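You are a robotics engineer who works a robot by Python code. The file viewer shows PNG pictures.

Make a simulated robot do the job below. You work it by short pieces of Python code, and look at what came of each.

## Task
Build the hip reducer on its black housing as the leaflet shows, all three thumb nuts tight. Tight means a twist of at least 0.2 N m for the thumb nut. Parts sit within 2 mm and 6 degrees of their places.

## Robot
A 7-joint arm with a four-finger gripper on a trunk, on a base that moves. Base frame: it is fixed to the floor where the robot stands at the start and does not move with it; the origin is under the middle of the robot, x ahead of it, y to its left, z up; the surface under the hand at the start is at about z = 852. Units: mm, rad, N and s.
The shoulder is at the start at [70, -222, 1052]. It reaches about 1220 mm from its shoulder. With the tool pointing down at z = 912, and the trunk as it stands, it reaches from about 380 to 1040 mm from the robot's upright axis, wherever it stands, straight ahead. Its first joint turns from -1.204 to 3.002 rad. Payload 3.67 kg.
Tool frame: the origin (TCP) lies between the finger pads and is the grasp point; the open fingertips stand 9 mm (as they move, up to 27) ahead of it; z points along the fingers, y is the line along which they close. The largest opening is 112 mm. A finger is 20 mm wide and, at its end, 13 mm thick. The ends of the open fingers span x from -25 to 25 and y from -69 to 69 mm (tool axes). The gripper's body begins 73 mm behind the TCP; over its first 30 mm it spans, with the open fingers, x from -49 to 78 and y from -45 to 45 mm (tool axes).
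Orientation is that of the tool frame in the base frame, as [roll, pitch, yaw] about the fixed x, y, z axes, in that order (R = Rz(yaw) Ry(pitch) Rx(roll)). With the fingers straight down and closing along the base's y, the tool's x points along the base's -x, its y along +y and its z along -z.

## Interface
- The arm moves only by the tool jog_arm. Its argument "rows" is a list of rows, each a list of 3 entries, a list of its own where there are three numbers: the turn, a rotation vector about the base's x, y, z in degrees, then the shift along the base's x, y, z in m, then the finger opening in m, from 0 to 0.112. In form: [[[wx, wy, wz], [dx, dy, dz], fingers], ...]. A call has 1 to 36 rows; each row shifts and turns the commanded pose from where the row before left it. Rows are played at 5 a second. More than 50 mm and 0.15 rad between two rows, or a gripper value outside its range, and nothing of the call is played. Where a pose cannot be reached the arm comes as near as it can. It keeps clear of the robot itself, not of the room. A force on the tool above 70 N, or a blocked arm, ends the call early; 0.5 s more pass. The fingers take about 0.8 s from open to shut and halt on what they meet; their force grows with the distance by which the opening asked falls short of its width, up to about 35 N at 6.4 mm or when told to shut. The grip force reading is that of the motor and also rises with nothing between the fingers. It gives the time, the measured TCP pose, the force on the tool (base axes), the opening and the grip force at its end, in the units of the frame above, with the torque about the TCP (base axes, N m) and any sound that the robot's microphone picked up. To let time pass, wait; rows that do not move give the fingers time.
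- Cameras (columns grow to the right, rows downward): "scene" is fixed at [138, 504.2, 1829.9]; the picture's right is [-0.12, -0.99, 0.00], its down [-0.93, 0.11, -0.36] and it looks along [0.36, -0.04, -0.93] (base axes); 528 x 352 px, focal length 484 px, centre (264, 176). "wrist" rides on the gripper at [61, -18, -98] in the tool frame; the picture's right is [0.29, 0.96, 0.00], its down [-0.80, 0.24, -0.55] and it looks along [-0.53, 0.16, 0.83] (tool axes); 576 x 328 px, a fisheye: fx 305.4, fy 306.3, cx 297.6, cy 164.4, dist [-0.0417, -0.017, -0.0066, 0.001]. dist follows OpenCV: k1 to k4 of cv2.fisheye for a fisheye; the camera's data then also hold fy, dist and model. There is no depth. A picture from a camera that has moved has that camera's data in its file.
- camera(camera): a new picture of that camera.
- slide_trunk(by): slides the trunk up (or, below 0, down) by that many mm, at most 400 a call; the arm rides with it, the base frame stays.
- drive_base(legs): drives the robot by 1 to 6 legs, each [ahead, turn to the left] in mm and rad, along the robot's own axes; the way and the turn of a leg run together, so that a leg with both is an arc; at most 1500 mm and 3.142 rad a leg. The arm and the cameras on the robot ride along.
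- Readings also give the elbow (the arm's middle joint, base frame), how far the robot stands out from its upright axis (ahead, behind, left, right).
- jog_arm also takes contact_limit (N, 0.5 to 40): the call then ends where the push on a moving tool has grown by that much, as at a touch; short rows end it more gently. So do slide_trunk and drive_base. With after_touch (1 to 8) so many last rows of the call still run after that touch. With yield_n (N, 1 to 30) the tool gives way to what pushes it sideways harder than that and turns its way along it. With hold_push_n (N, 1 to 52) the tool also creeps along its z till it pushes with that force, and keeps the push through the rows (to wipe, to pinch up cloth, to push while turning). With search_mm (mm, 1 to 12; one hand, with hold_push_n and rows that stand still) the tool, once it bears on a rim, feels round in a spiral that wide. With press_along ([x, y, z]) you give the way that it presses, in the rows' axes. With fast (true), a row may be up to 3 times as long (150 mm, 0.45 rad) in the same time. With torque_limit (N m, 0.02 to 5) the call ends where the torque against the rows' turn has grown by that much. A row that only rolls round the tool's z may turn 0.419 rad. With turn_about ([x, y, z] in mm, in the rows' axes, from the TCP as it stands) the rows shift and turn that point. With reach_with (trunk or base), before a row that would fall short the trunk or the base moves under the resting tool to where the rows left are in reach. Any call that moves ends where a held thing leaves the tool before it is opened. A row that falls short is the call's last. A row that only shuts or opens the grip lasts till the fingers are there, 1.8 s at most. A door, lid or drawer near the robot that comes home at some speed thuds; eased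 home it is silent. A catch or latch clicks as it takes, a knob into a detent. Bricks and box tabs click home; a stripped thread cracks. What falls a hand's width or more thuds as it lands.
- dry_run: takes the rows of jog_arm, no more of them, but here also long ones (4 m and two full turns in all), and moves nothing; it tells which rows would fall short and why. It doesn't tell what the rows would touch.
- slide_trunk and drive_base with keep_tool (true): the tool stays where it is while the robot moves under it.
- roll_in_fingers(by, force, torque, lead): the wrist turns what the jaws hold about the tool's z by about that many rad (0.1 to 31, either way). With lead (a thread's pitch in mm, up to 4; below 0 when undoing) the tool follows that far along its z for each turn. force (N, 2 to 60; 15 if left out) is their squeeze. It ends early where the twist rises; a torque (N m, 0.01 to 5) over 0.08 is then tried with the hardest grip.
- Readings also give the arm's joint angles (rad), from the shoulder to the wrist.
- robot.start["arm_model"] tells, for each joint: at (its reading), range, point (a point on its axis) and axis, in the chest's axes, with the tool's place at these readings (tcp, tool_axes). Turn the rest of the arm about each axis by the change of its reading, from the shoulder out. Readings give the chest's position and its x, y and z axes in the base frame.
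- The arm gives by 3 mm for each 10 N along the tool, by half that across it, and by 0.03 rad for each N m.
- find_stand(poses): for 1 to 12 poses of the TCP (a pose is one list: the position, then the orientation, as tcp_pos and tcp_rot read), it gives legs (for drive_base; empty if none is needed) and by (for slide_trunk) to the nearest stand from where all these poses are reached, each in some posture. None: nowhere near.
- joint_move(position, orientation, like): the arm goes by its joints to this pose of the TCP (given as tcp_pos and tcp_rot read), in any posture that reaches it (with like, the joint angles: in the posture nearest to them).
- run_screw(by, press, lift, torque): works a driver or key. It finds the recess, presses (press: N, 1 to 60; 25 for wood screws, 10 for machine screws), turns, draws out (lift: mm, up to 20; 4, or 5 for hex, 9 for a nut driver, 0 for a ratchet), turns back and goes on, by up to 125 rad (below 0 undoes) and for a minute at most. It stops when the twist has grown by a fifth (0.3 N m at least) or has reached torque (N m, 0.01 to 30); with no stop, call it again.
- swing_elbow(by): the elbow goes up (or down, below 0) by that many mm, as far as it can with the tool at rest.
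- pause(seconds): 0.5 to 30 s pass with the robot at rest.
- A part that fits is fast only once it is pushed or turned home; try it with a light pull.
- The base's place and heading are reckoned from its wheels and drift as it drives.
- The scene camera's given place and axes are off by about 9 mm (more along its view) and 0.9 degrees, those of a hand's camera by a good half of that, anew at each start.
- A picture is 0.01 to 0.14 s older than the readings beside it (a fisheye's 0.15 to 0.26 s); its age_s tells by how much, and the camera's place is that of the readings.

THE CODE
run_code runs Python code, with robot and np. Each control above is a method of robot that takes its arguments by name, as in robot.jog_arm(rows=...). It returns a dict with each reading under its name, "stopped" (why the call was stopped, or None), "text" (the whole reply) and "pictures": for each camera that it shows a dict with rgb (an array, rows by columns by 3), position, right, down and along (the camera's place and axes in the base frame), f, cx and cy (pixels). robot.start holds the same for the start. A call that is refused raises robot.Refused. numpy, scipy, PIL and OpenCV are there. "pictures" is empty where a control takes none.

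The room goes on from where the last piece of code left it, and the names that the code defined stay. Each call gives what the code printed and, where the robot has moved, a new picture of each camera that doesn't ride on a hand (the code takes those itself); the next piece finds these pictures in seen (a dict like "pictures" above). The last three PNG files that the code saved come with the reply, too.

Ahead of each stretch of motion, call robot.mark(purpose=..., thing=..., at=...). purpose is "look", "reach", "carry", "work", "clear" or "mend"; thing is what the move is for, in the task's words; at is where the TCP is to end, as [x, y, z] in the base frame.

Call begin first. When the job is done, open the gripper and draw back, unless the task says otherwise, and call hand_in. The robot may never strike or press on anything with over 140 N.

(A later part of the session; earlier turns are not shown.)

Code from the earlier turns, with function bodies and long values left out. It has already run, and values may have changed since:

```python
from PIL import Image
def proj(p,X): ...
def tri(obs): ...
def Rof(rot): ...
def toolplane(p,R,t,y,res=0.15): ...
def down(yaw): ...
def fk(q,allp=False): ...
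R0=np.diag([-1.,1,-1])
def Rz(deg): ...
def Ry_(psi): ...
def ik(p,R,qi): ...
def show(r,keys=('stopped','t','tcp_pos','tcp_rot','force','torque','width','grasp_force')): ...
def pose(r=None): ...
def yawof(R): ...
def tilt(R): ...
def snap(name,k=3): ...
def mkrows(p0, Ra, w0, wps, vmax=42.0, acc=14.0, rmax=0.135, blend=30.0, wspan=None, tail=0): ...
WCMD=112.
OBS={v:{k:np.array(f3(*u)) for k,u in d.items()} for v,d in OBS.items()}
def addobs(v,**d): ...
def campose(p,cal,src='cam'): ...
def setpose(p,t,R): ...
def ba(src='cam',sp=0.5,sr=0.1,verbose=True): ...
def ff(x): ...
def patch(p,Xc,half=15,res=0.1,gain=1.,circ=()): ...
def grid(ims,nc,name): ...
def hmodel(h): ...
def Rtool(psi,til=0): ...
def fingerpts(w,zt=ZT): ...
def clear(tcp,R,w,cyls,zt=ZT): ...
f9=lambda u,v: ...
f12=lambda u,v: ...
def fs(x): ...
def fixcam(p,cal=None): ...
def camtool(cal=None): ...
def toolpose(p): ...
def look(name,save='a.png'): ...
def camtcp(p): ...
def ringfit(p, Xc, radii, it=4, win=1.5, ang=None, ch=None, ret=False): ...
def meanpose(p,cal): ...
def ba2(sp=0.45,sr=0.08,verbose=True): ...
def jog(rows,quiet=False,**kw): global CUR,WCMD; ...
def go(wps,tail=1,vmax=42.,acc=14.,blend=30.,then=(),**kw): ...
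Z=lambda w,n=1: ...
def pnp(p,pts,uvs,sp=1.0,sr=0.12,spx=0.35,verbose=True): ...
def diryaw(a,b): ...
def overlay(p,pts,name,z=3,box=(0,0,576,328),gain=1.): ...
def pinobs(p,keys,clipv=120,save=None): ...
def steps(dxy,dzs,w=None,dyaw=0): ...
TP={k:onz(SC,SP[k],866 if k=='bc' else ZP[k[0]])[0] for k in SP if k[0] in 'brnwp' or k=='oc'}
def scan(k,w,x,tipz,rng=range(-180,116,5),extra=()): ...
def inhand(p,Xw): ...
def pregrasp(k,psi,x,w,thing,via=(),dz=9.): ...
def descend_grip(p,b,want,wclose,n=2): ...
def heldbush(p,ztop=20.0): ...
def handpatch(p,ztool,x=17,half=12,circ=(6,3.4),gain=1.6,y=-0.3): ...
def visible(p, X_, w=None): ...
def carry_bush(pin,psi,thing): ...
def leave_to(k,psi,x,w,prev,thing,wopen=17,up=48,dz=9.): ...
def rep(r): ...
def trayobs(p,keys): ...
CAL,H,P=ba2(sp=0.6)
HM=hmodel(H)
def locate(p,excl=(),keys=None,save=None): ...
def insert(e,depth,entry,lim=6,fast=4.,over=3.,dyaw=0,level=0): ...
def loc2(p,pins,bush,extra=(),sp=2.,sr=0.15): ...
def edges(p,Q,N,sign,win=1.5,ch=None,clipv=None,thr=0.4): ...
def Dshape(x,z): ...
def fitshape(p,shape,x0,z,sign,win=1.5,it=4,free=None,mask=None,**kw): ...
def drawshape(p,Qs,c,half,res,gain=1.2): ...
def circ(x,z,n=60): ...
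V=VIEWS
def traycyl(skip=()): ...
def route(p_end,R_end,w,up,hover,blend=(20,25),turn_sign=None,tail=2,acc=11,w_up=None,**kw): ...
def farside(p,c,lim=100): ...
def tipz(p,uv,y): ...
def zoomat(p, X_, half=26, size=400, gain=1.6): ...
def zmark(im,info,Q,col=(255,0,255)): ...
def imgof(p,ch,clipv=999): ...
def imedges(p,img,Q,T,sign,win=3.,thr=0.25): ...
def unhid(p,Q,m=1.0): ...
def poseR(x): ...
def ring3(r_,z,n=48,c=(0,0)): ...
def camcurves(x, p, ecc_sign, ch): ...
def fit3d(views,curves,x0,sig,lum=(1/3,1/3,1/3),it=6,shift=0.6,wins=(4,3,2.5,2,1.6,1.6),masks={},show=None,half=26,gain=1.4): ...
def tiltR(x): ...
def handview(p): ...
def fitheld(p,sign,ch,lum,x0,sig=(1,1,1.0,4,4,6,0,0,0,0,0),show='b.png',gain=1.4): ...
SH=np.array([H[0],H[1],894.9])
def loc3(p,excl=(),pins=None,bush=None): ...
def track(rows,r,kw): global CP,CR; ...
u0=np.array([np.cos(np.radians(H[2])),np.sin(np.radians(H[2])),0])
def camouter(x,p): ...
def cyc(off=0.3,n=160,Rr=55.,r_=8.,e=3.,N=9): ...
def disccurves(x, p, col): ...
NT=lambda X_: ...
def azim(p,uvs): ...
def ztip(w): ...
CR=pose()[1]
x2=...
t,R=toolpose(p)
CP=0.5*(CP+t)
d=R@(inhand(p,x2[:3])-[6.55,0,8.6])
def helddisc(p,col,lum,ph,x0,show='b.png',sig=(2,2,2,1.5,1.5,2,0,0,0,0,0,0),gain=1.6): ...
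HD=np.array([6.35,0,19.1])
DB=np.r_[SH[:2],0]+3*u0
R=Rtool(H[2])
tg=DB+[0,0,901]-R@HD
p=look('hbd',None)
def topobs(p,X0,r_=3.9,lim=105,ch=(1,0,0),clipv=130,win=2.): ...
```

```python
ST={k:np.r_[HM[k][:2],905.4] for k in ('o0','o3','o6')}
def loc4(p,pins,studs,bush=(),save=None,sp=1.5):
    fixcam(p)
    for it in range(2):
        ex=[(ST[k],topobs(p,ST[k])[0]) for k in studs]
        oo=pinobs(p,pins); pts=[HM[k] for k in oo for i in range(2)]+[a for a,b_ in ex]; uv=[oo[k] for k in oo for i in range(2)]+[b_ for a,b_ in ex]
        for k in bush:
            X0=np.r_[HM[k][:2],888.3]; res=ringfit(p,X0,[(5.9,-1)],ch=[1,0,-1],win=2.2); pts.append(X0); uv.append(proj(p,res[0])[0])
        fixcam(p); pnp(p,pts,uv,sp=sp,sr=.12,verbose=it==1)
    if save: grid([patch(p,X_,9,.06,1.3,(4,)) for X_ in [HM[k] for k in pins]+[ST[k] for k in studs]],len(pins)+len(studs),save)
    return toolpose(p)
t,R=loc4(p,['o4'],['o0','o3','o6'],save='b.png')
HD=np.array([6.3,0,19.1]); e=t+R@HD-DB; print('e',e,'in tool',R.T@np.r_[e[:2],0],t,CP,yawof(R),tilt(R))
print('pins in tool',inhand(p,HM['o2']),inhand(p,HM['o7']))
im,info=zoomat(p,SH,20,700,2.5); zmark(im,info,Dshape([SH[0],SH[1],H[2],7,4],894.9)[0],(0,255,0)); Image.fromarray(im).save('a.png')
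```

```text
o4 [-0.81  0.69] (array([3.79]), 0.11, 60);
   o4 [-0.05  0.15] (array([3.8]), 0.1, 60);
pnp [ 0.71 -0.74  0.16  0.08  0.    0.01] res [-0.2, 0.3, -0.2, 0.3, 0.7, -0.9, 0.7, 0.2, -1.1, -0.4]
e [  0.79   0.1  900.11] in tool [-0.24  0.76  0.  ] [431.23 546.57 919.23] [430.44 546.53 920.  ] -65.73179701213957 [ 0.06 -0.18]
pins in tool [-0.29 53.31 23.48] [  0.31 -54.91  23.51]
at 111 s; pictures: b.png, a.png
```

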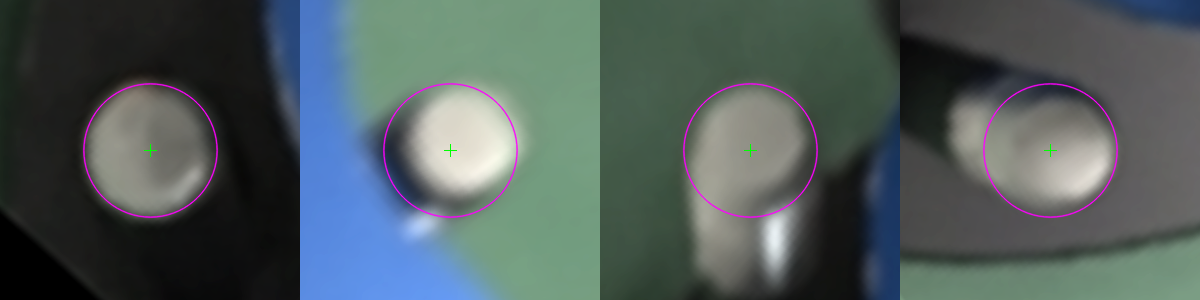

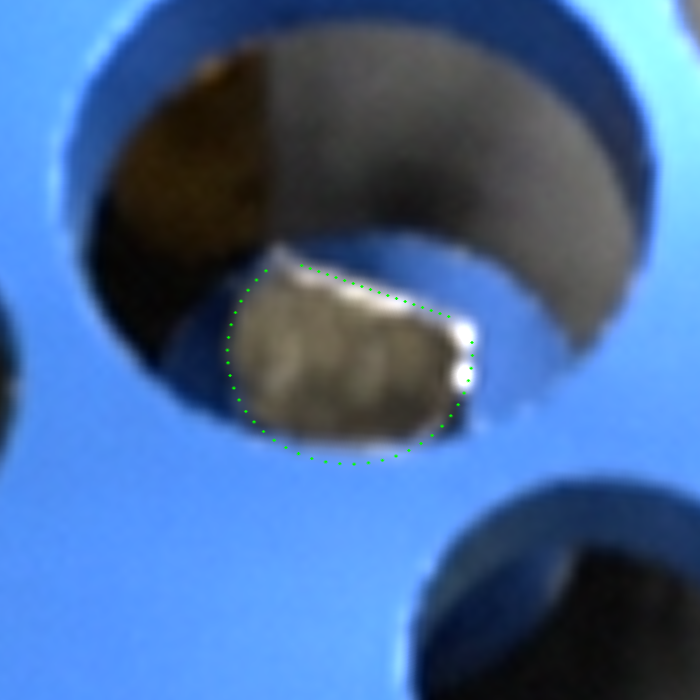

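```python
CP=t.copy()
r=jog(steps(-e[:2]*0.9,[1.5,2.5,2,2,2,2,2,3,3,2.5,1.5,1.5,1.5,2,2,1.5,1.5,1.5,1],dyaw=-0.2),contact_limit=8)
p=look('hbd2',None); t,R=loc4(p,['o4'],['o0','o6']); e=t+R@HD-DB; print('e',e,'in tool',R.T@np.r_[e[:2],0],t,CP,yawof(R),tilt(R))
overlay(p,HM,'a.png')
```

```text
t=114.5 p=[429.7 544.6 894.8] yaw=-66.33 tilt=[0.32 0.2 ] F=[-0.3, 0.5, 0.7] T=[0.01, -0.05, 0.0] w=93.5 g=27.3 q7=0.155 {'stopped': 'stopped in row 16: the force on the tool changed by as much as was asked'}
   rows 19 read-cmd [-0.81 -1.89 12.07]
   o4 [-0.28  0.58] (array([4.]), 0.09, 60);
   o4 [-0.07  0.05] (array([3.96]), 0.09, 60);
pnp [ 0.66 -0.59 -0.94  0.12  0.06  0.04] res [0.0, 0.2, 0.0, 0.2, 0.9, -0.7, -1.1, -0.2]
e [ -0.08  -1.15 874.35] in tool [-1.02 -0.54 -0.01] [430.25 545.16 893.43] [430.11 545.54 894.8 ] -66.23000896155767 [0.22 0.24]
at 114 s; pictures: scene, a.png
```

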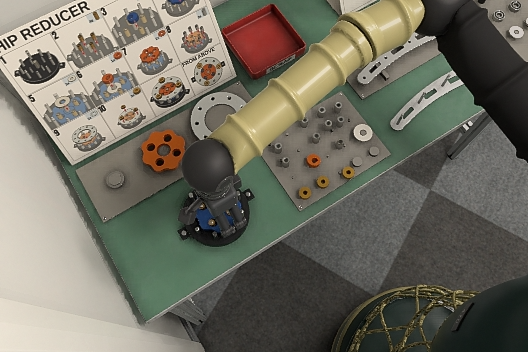

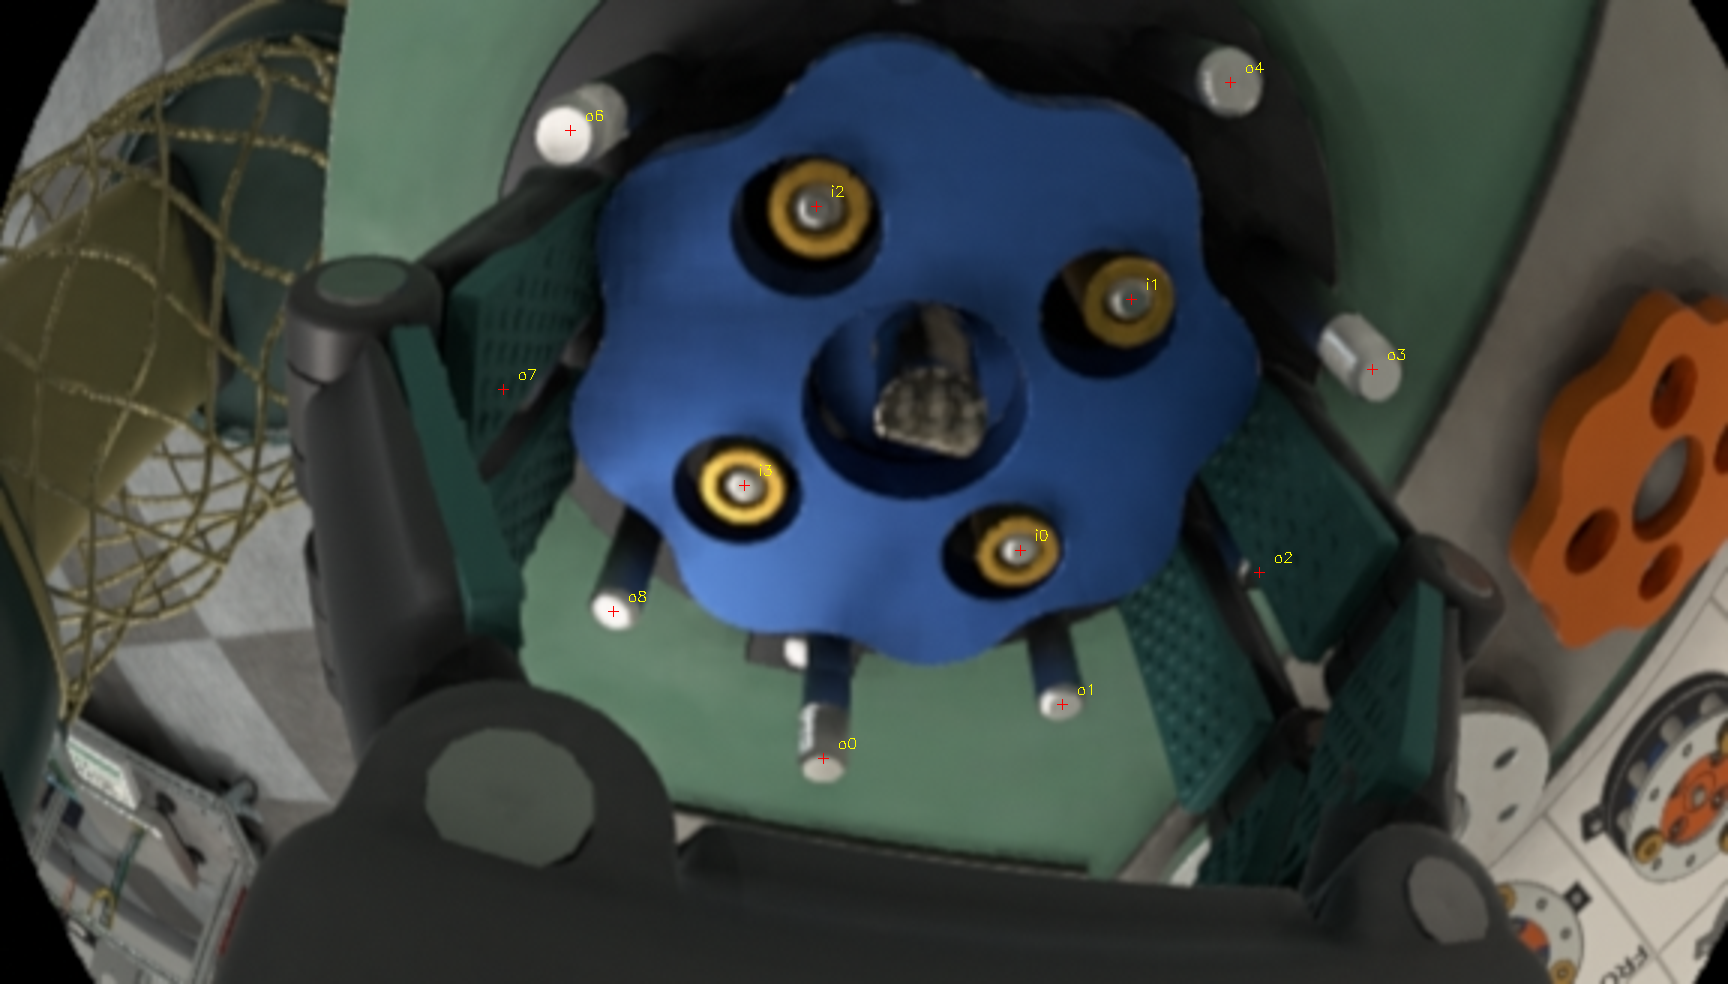

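```python
t,R=loc4(p,['o4','o8','o1'],[],bush=['i0','i1','i2','i3']); xh=helddisc(p,'blue',(0,0,1),0,[-6.35,0,-9.3,0,0,-45],show=None)
HD=R0@(xh[:3]+poseR(xh)@[0,0,-9.8]); e=t+R@HD-DB; print('e',e,'in tool',R.T@np.r_[e[:2],0],t,CP,yawof(R),tilt(R))
im,info=zoomat(p,DB+[0,0,880],22,800,3.5); im2=im.copy(); zmark(im2,info,circ([DB[0],DB[1],15],875.5)[0],(0,255,0)); hb=t+R@HD; zmark(im2,info,circ([hb[0],hb[1],15.3],hb[2])[0]); grid([im,im2],2,'a.png')
```

```text
o4 [-0.28  0.58] (array([4.]), 0.09, 60);   o8 [-0.07 -0.77] (array([4.02]), 0.15, 60);   o1 [ 0.29 -0.62] (array([3.89]), 0.17, 60);
   o4 [-0.09  0.17] (array([3.96]), 0.09, 60);   o8 [0.23 0.08] (array([3.97]), 0.15, 60);   o1 [-0.14 -0.12] (array([3.85]), 0.17, 60);
pnp [ 0.58 -0.29 -1.1   0.04 -0.01  0.01] res [-0.2, 0.5, -0.2, 0.5, -0.5, -0.2, -0.5, -0.2, 0.4, -0.0, 0.4, -0.0, 0.3, -0.3, 0.6, -0.1, -1.4, -0.1, 0.4, 0.1]
fit [ -7.37  -0.3   -7.33  -1.01   1.37 -45.12  15.34   9.4   29.     0.8    9.5    0.  ] med 0.35 n 262 shift [ 0. -0.]
  top centre in tool [ 7.37 -0.3   7.33]
e [ -1.02  -0.04 876.27] in tool [ 0.38 -0.95 -0.01] [430.25 545.3  893.39] [430.11 545.54 894.8 ] -66.26160159220973 [0.29 0.16]
at 114 s; pictures: a.png
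```

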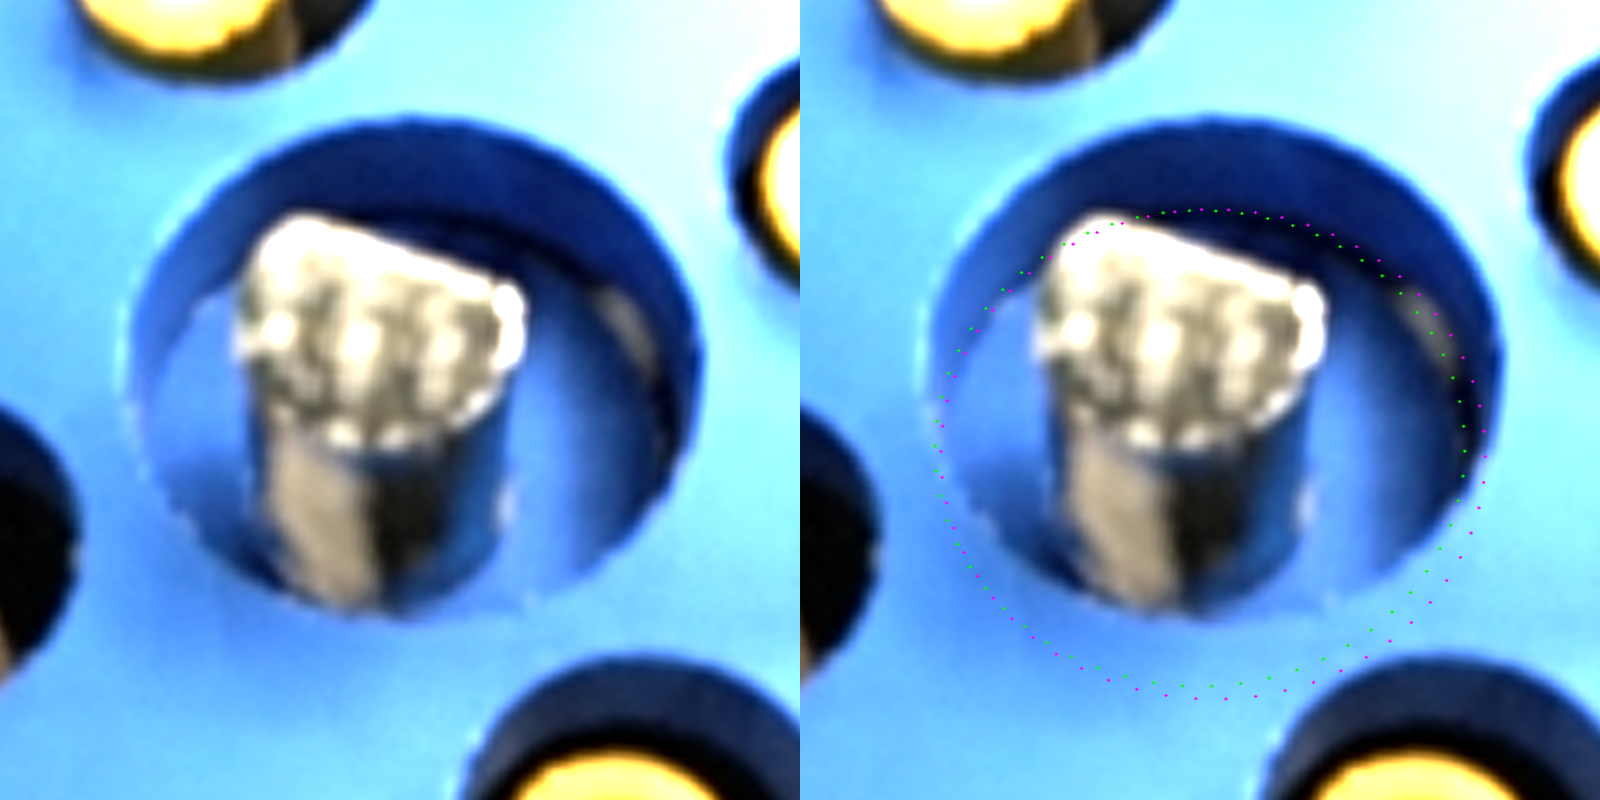

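```python
HD=np.array([6.3,0,19.1]); CP=t.copy(); d=R@[0.8,0.6,0]
r=jog(steps(d[:2],[0,0.5,1,1.5,1.5,2,2,1.5,1.5,1],dyaw=0.15),contact_limit=10)
p=look('hbd3',None); t,R=loc4(p,['o4','o8','o1'],[],bush=['i0','i1','i2','i3']); e=t+R@HD-DB; print('e',e,'in tool',R.T@np.r_[e[:2],0],t,CP,yawof(R),tilt(R))
overlay(p,HM,'a.png')
```

```text
t=116.4 p=[428.7 546.1 892.6] yaw=-66.27 tilt=[ 0.06 -0.22] F=[0.0, 0.1, -1.4] T=[0.0, 0.05, -0.01] w=93.5 g=27.1 q7=0.154 {'stopped': 'stopped in row 7: the force on the tool changed by as much as was asked'}
   rows 10 read-cmd [-1.78 -0.18 11.71]
   o4 [-0.22  0.02] (array([3.97]), 0.05, 60);   o8 [ 0.23 -1.94] (array([3.94]), 0.15, 60);   o1 [ 1.17 -1.65] (array([3.75]), 0.09, 60);
   o4 [-0.13  0.16] (array([3.91]), 0.05, 60);   o8 [0.23 0.09] (array([3.87]), 0.14, 60);   o1 [ 0.09 -0.25] (array([3.68]), 0.09, 60);
pnp [ 0.7   0.23 -1.49  0.12  0.04 -0.1 ] res [-0.1, 0.6, -0.1, 0.6, -0.5, -0.2, -0.5, -0.2, 0.3, -0.4, 0.3, -0.4, 0.7, 0.3, 0.5, -0.1, -1.4, -0.2, 0.1, -0.0]
e [ -0.58  -0.01 872.28] in tool [ 0.22 -0.54 -0.  ] [429.79 546.42 891.4 ] [429.59 546.19 892.6 ] -66.37610199343457 [ 0.06 -0.14]
at 116 s; pictures: scene, a.png
```

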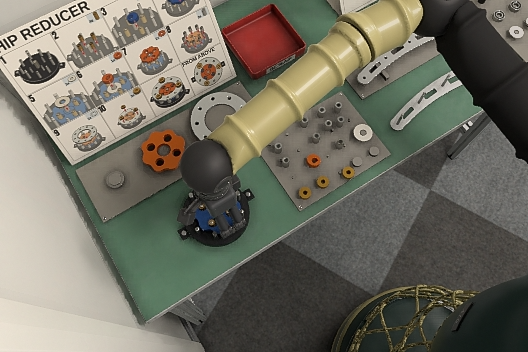

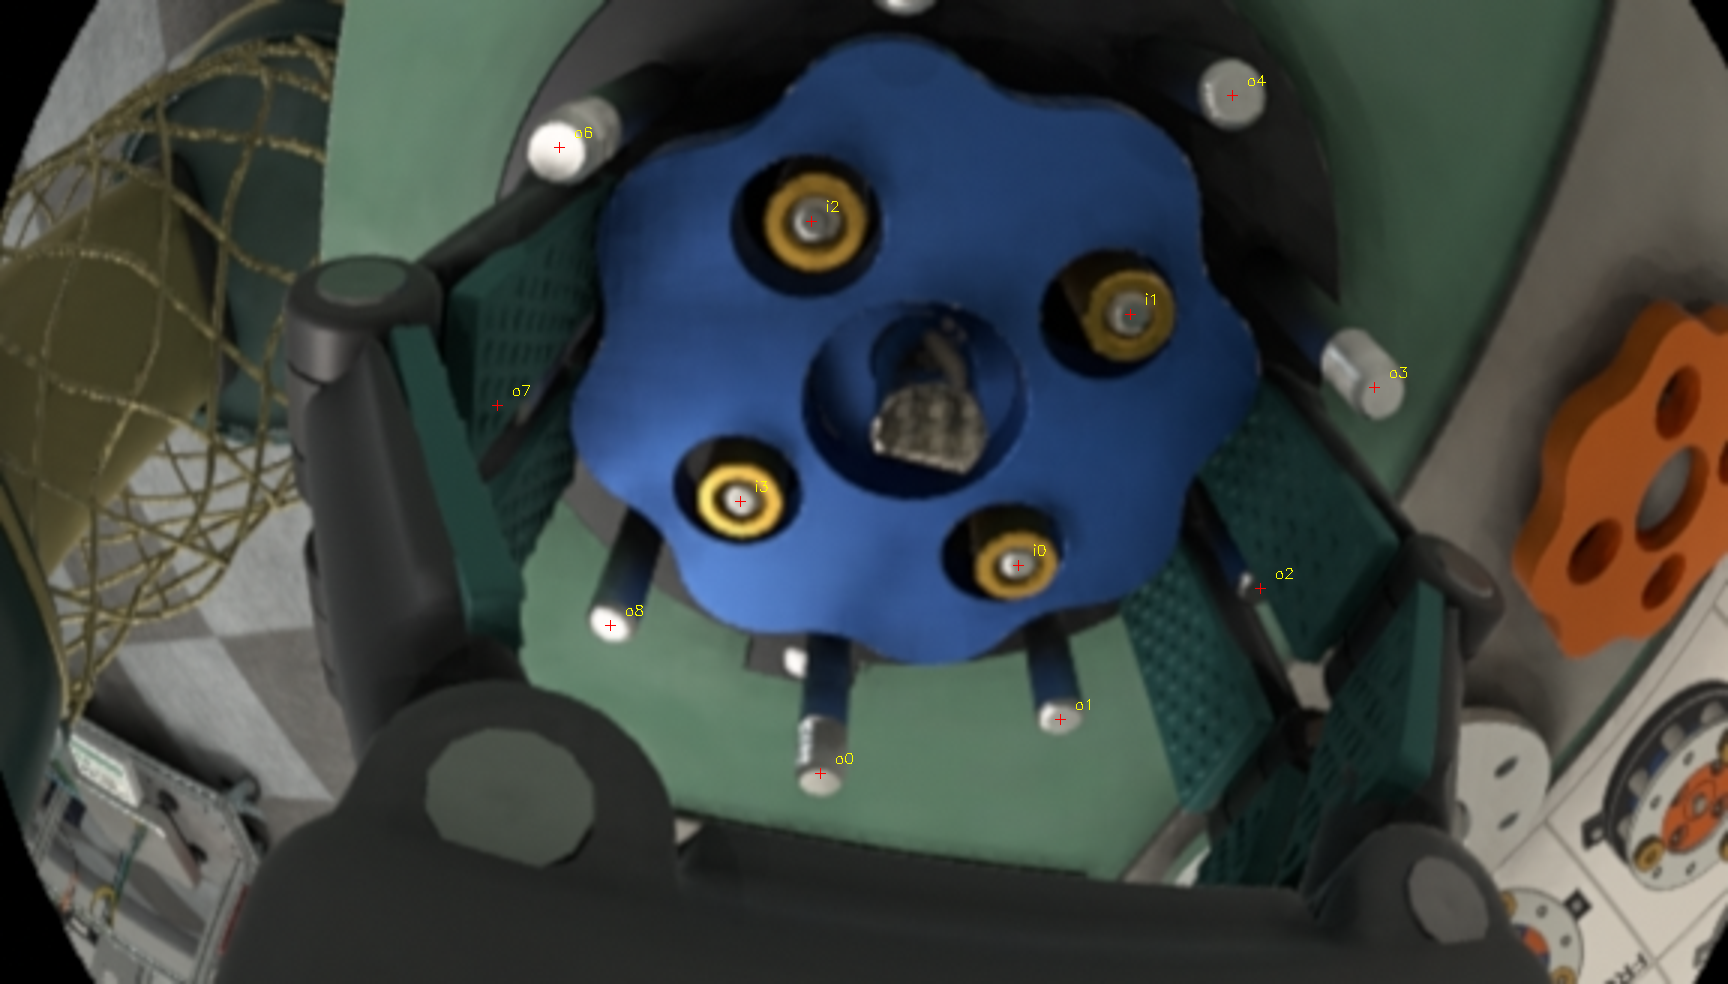

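```python
CP=t.copy(); d=R@[-0.1,0.45,0]
r=jog(steps(d[:2],[1,1.2,1.2],dyaw=0.25)+Z(WCMD,3)); print('T tool',R.T@r['torque'],'F tool',R.T@r['mean force'])
p=look('hbd4',None); t,R=loc4(p,['o4','o8','o1'],[],bush=['i0','i1','i2','i3']); e=t+R@HD-DB; print('e',e,'in tool',R.T@np.r_[e[:2],0],t,CP,yawof(R),tilt(R))
grid([zoomat(V['hbd3'],DB+[0,0,880],22,600,3.5)[0],zoomat(p,DB+[0,0,880],22,600,3.5)[0],zoomat(p,HM['o2'],30,600,2.5)[0]],3,'a.png')
```

```text
t=117.7 p=[431.3 546.8 890.3] yaw=-65.81 tilt=[ 0.15 -0.12] F=[0.6, -0.3, -0.5] T=[0.0, 0.02, -0.01] w=93.5 g=27.1 q7=0.143 {'mean force': [0.38, -0.43, -1.09]}
   rows 6 read-cmd [1.06 0.29 2.3 ]
T tool [0.02 0.01 0.01] F tool [-0.54  0.18  1.09]
   o4 [0.49 0.64] (array([4.02]), 0.04, 60);   o8 [ 0.77 -0.03] (array([3.89]), 0.19, 60);   o1 [ 1.07 -0.21] (array([3.69]), 0.09, 60);
   o4 [-0.07  0.11] (array([4.]), 0.04, 60);   o8 [0.2  0.06] (array([3.86]), 0.19, 60);   o1 [ 0.1  -0.28] (array([3.66]), 0.08, 60);
pnp [-0.31 -0.54 -0.44  0.06  0.05 -0.02] res [-0.1, 0.4, -0.1, 0.4, -0.5, -0.2, -0.5, -0.2, 0.3, -0.4, 0.3, -0.4, 0.4, 0.3, 0.5, 0.0, -1.2, -0.3, 0.2, 0.2]
e [  0.45   0.28 870.33] in tool [0.07 0.52 0.  ] [430.88 546.73 889.44] [430.4  546.55 888.35] -65.78252223894908 [ 0.07 -0.11]
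at 118 s; pictures: scene, a.png
```

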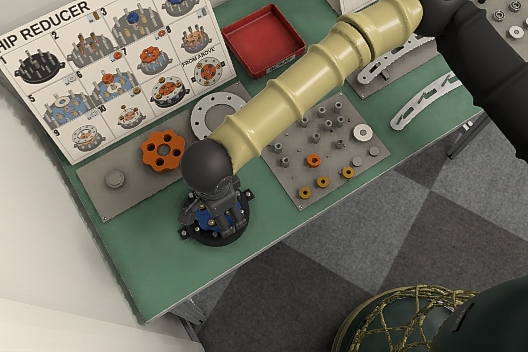

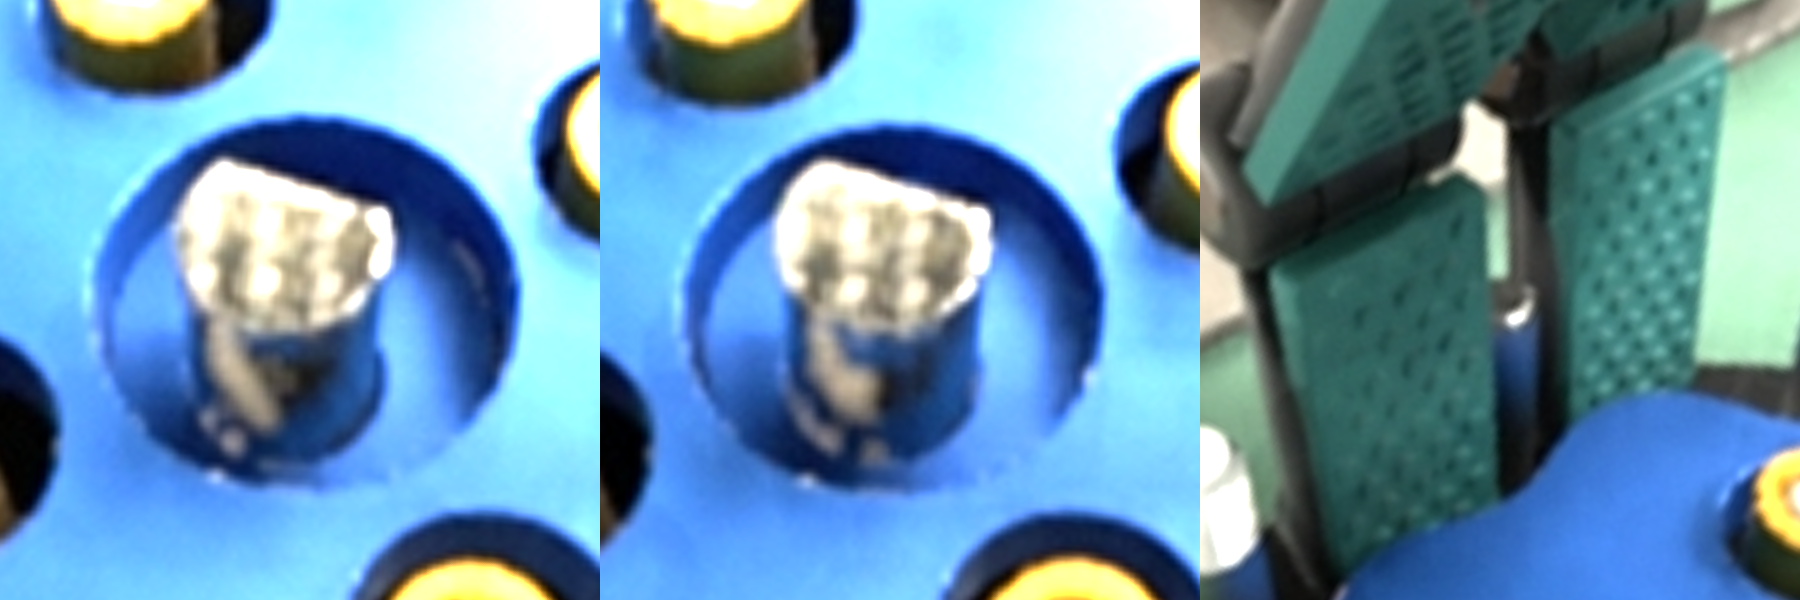

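```python
CP=t.copy()
r=jog(steps(-0.4*e[:2],[1.5,1.5,1.5,1.2,1,1,1])+Z(WCMD,2),contact_limit=6)
p=look('hbd5',None); t,R=loc4(p,['o4','o8','o1'],[],bush=['i0','i1','i2','i3']); e=t+R@HD-DB; print('e',e,'in tool',R.T@np.r_[e[:2],0],t,CP,yawof(R),tilt(R))
overlay(p,HM,'a.png')
```

```text
t=119.8 p=[429.7 546.8 883.3] yaw=-65.75 tilt=[ 0.67 -0.01] F=[-0.1, -0.6, 1.0] T=[0.04, -0.04, -0.01] w=93.5 g=27.2 q7=0.15 {'stopped': 'stopped in row 8: the force on the tool changed by as much as was asked'}
   rows 9 read-cmd [-1.    0.18  2.56]
   o4 [0.33 1.08] (array([3.97]), 0.04, 60);   o8 [0.65 0.27] (array([3.83]), 0.18, 60);   o1 [1.11 0.18] (array([3.66]), 0.13, 60);
   o4 [-0.08  0.12] (array([3.95]), 0.04, 60);   o8 [0.18 0.03] (array([3.8]), 0.17, 60);   o1 [ 0.18 -0.27] (array([3.63]), 0.13, 60);
pnp [-0.12 -0.95 -0.46  0.07  0.06 -0.05] res [-0.1, 0.4, -0.1, 0.4, -0.4, -0.2, -0.4, -0.2, 0.2, -0.5, 0.2, -0.5, 0.4, 0.3, 0.7, -0.0, -1.5, -0.5, 0.2, 0.6]
e [ -0.01  -0.45 864.24] in tool [-0.4  -0.19 -0.  ] [430.23 545.94 883.36] [430.2  546.71 883.3 ] -65.77425044705703 [0.61 0.08]
at 120 s; pictures: scene, a.png
```

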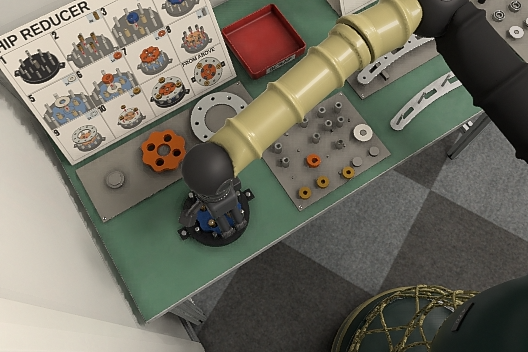

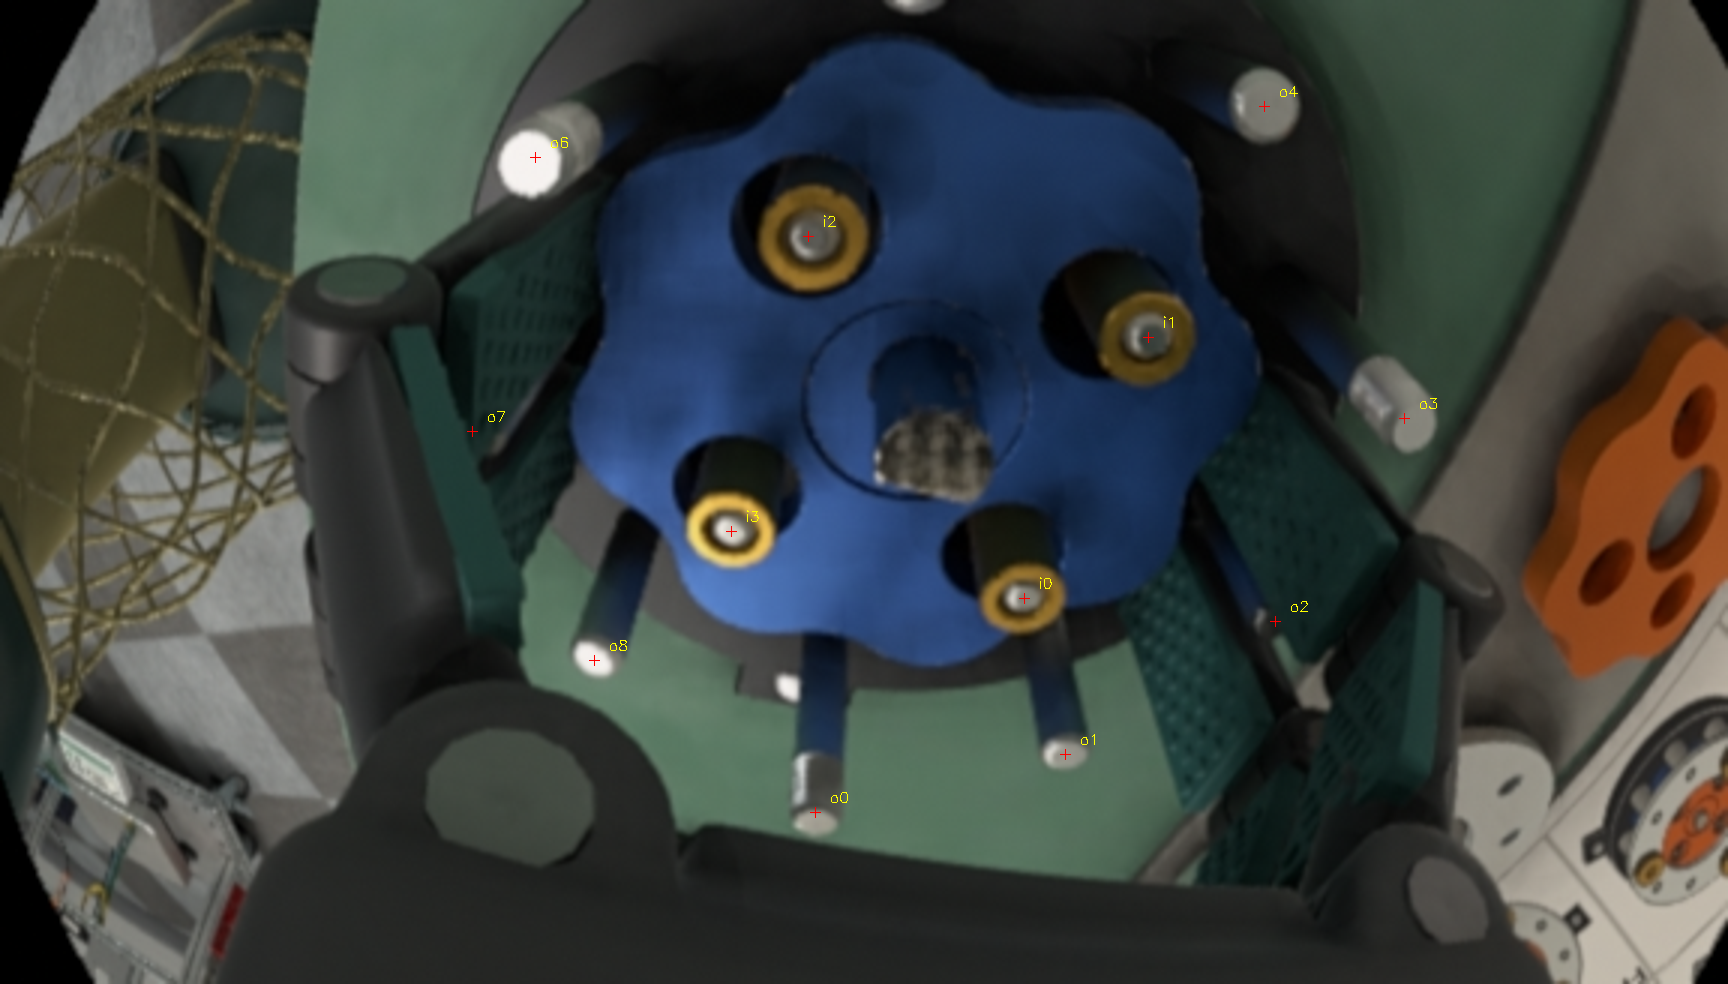

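```python
FLOOR=864.5; BUSHED=['i0','i1','i2','i3']
def washcurves(x,p):
    R=poseR(x); c=x[:3]; cv=R.T@(p['position']-c); out=[]
    Q,T=ring3(x[6],0,60); out.append((Q@R.T+c,T@R.T,-1,'lum',np.ones(60,bool)))
    Q,T=ring3(x[7],0,36); out.append((Q@R.T+c,T@R.T,1,'lum',np.ones(36,bool)))
    return out
for v in ('p2',):
    o=OBS[v]; fixcam(V[v]); pnp(V[v],[P[k] for k in o if k in P],[o[k] for k in o if k in P],verbose=False)
xw=fit3d([V[v] for v in ('p1','p1b','p2','pbc')],washcurves,[560,214,866,0,0,0,20.7,7.6],[3,3,5,5,5,0,1,1],show='a.png',half=30,gain=1.)
TP['wa']=xw[:3].copy()
grid([zoomat(V[v],xw[:3],34,500,1.3)[0] for v in ('h1','p1b','pbc2')],3,'b.png')
ZT=26.0; scan('wa',48,0,xw[2]-4.5); ZT=26.6
```

```text
fit [559.78 213.47 866.22  -0.01  -0.14   0.    20.79   7.35] med 0.12 n 339 shift [-0.23  0.22 -0.35 -0.05  0.05 -0.02  0.24  0.04]
wa -180:2.9r7 -175:4.2r7 -170:6.8r7 -165:9.4pg6 -160:10.2pg6 -155:10.9pg6 -150:10.7pg6 -145:10.1pg6 -140:9.3pg6 -135:8.1pg6 -130:6.5p1 -125:4.1p1 -120:1.4p1 -80:1.0p1 -75:1.7p1 -70:2.1p1 -65:1.3p1 -60:0.6p1 -20:0.8pg5 -15:3.5pg5 -10:3.4pg6 -5:3.1r7 0:2.9r7 5:4.2r7 10:6.8r7 15:9.4pg6 20:10.2pg6 25:10.9pg6 30:10.7pg6 35:10.1pg6 40:9.3pg6 45:8.1pg6 50:6.5p1 55:4.1p1 60:1.4p1 100:1.0p1 105:1.7p1 110:2.1p1 115:1.3p1
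at 120 s; pictures: a.png, b.png
```

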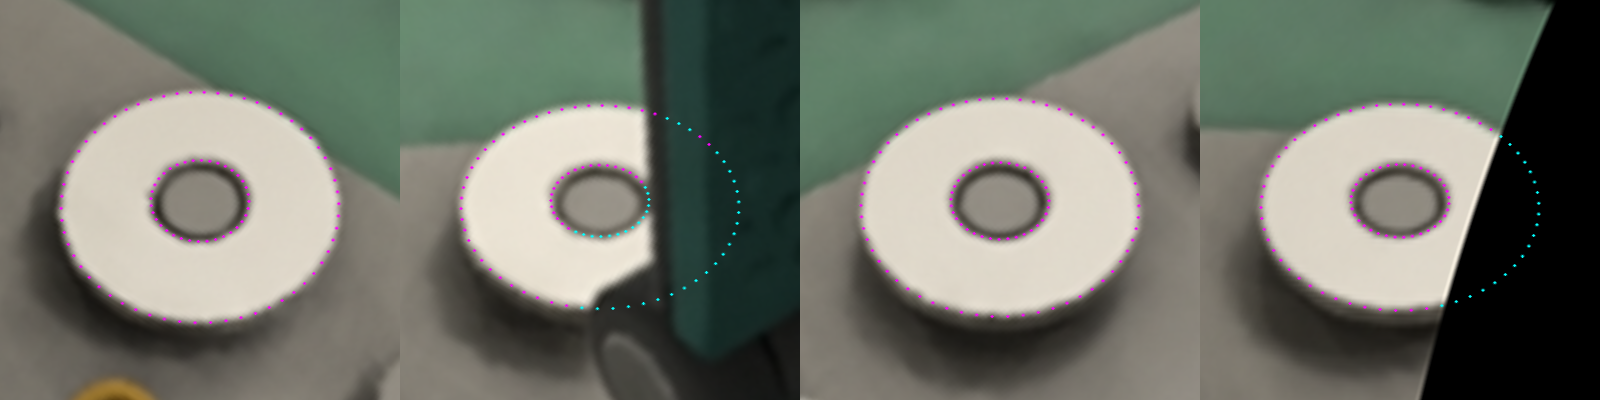

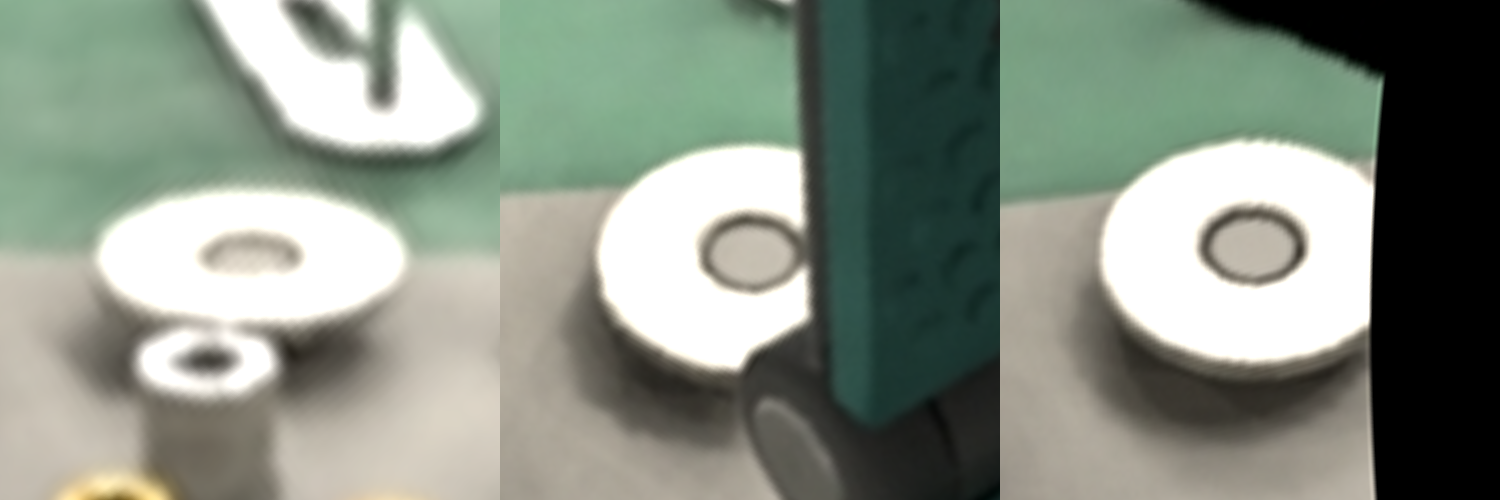

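```python
CP=t.copy(); CR=pose()[1]
robot.mark(purpose='clear',thing='blue disc',at=(CP+[0,0,45]).tolist())
jog(Z(100,1),quiet=True)
R=Rtool(12); tg=np.r_[xw[:2],xw[2]+16]-R@[0,0,ztip(48)]
robot.mark(purpose='reach',thing='white washer',at=(tg-[0,0,21]).tolist())
r=route(tg,R,48,72,36,blend=(30,22),acc=9)
p=look('pwa')
x2=fit3d([p],washcurves,xw,[3,3,.5,0,0,0,0,0],show='b.png',half=30,gain=1.,shift=.01); print(inhand(p,x2[:3]))
o=trayobs(p,['r6','r7']) 
```

```text
t=124.5 p=[560.5 214.4 907.5] yaw=12.12 tilt=[-0.08 -0.17] F=[-0.4, -0.9, -0.3] T=[-0.01, -0.01, 0.03] w=47.6 g=0.0 q7=-1.401 {'mean force': [-0.13, 0.32, -0.39]}
   rows 19 read-cmd [0.72 0.93 0.29]
fit [559.37 211.58 866.32  -0.01  -0.14   0.    20.79   7.35] med 0.15 n 101 shift [0. 0.]
[ 1.53 -2.15 40.7 ]
   r6 [-0.02 -0.38] (array([4.43]), 0.37, 43);   r7 [0.22 0.22] (array([4.19]), 0.42, 41);
at 125 s; pictures: scene, a.png, b.png
```

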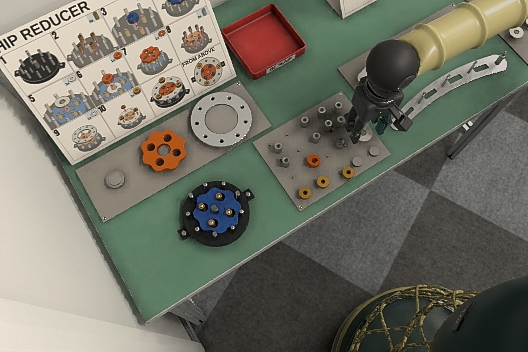

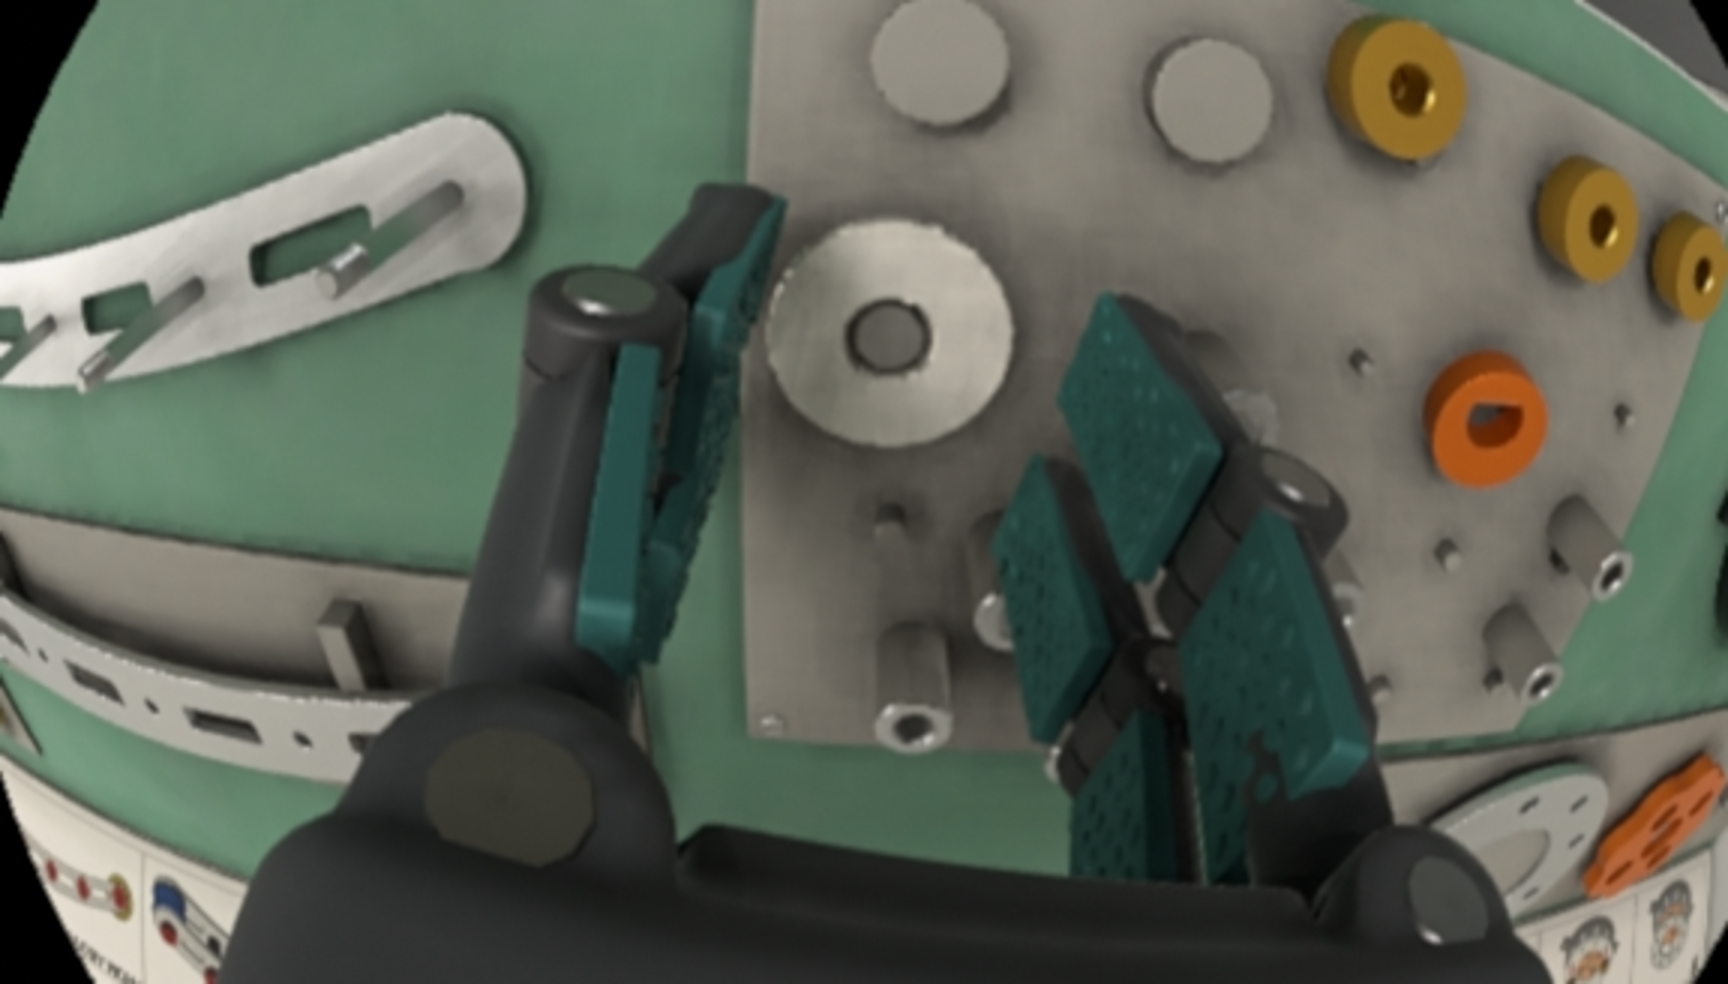

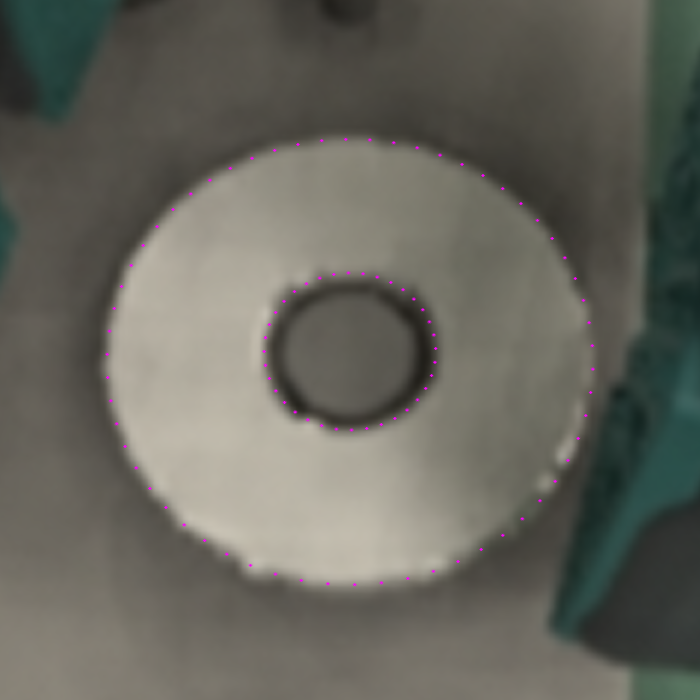

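```python
t,R=toolpose(p); d=R@(inhand(p,x2[:3])-[0,0,21.2])
r=go([(CP+d*[1,1,0.4],CR,None),(CP+d,CR,None)],acc=5,blend=4,tail=1,then=Z(36.5,2))
p=look('gwa')
xh=fit3d([handview(p)],washcurves,[0,0,-21.2,0,0,0,20.8,7.35],[1,1,2,3,3,0,0,0],show='b.png',half=30,gain=1.,shift=.01)
```

```text
t=126.4 p=[559.8 211.5 888. ] yaw=12.12 tilt=[-0.08 -0.17] F=[0.4, -0.1, 0.6] T=[0.05, 0.0, 0.01] w=41.3 g=20.5 q7=-1.398 {'mean force': [-0.28, -0.01, 0.32]}
   rows 7 read-cmd [0.97 0.36 0.23]
fit [  0.78  -0.36 -22.18   0.86  -0.4    0.    20.8    7.35] med 0.15 n 93 shift [-0.  0.]
at 126 s; pictures: scene, a.png, b.png
```

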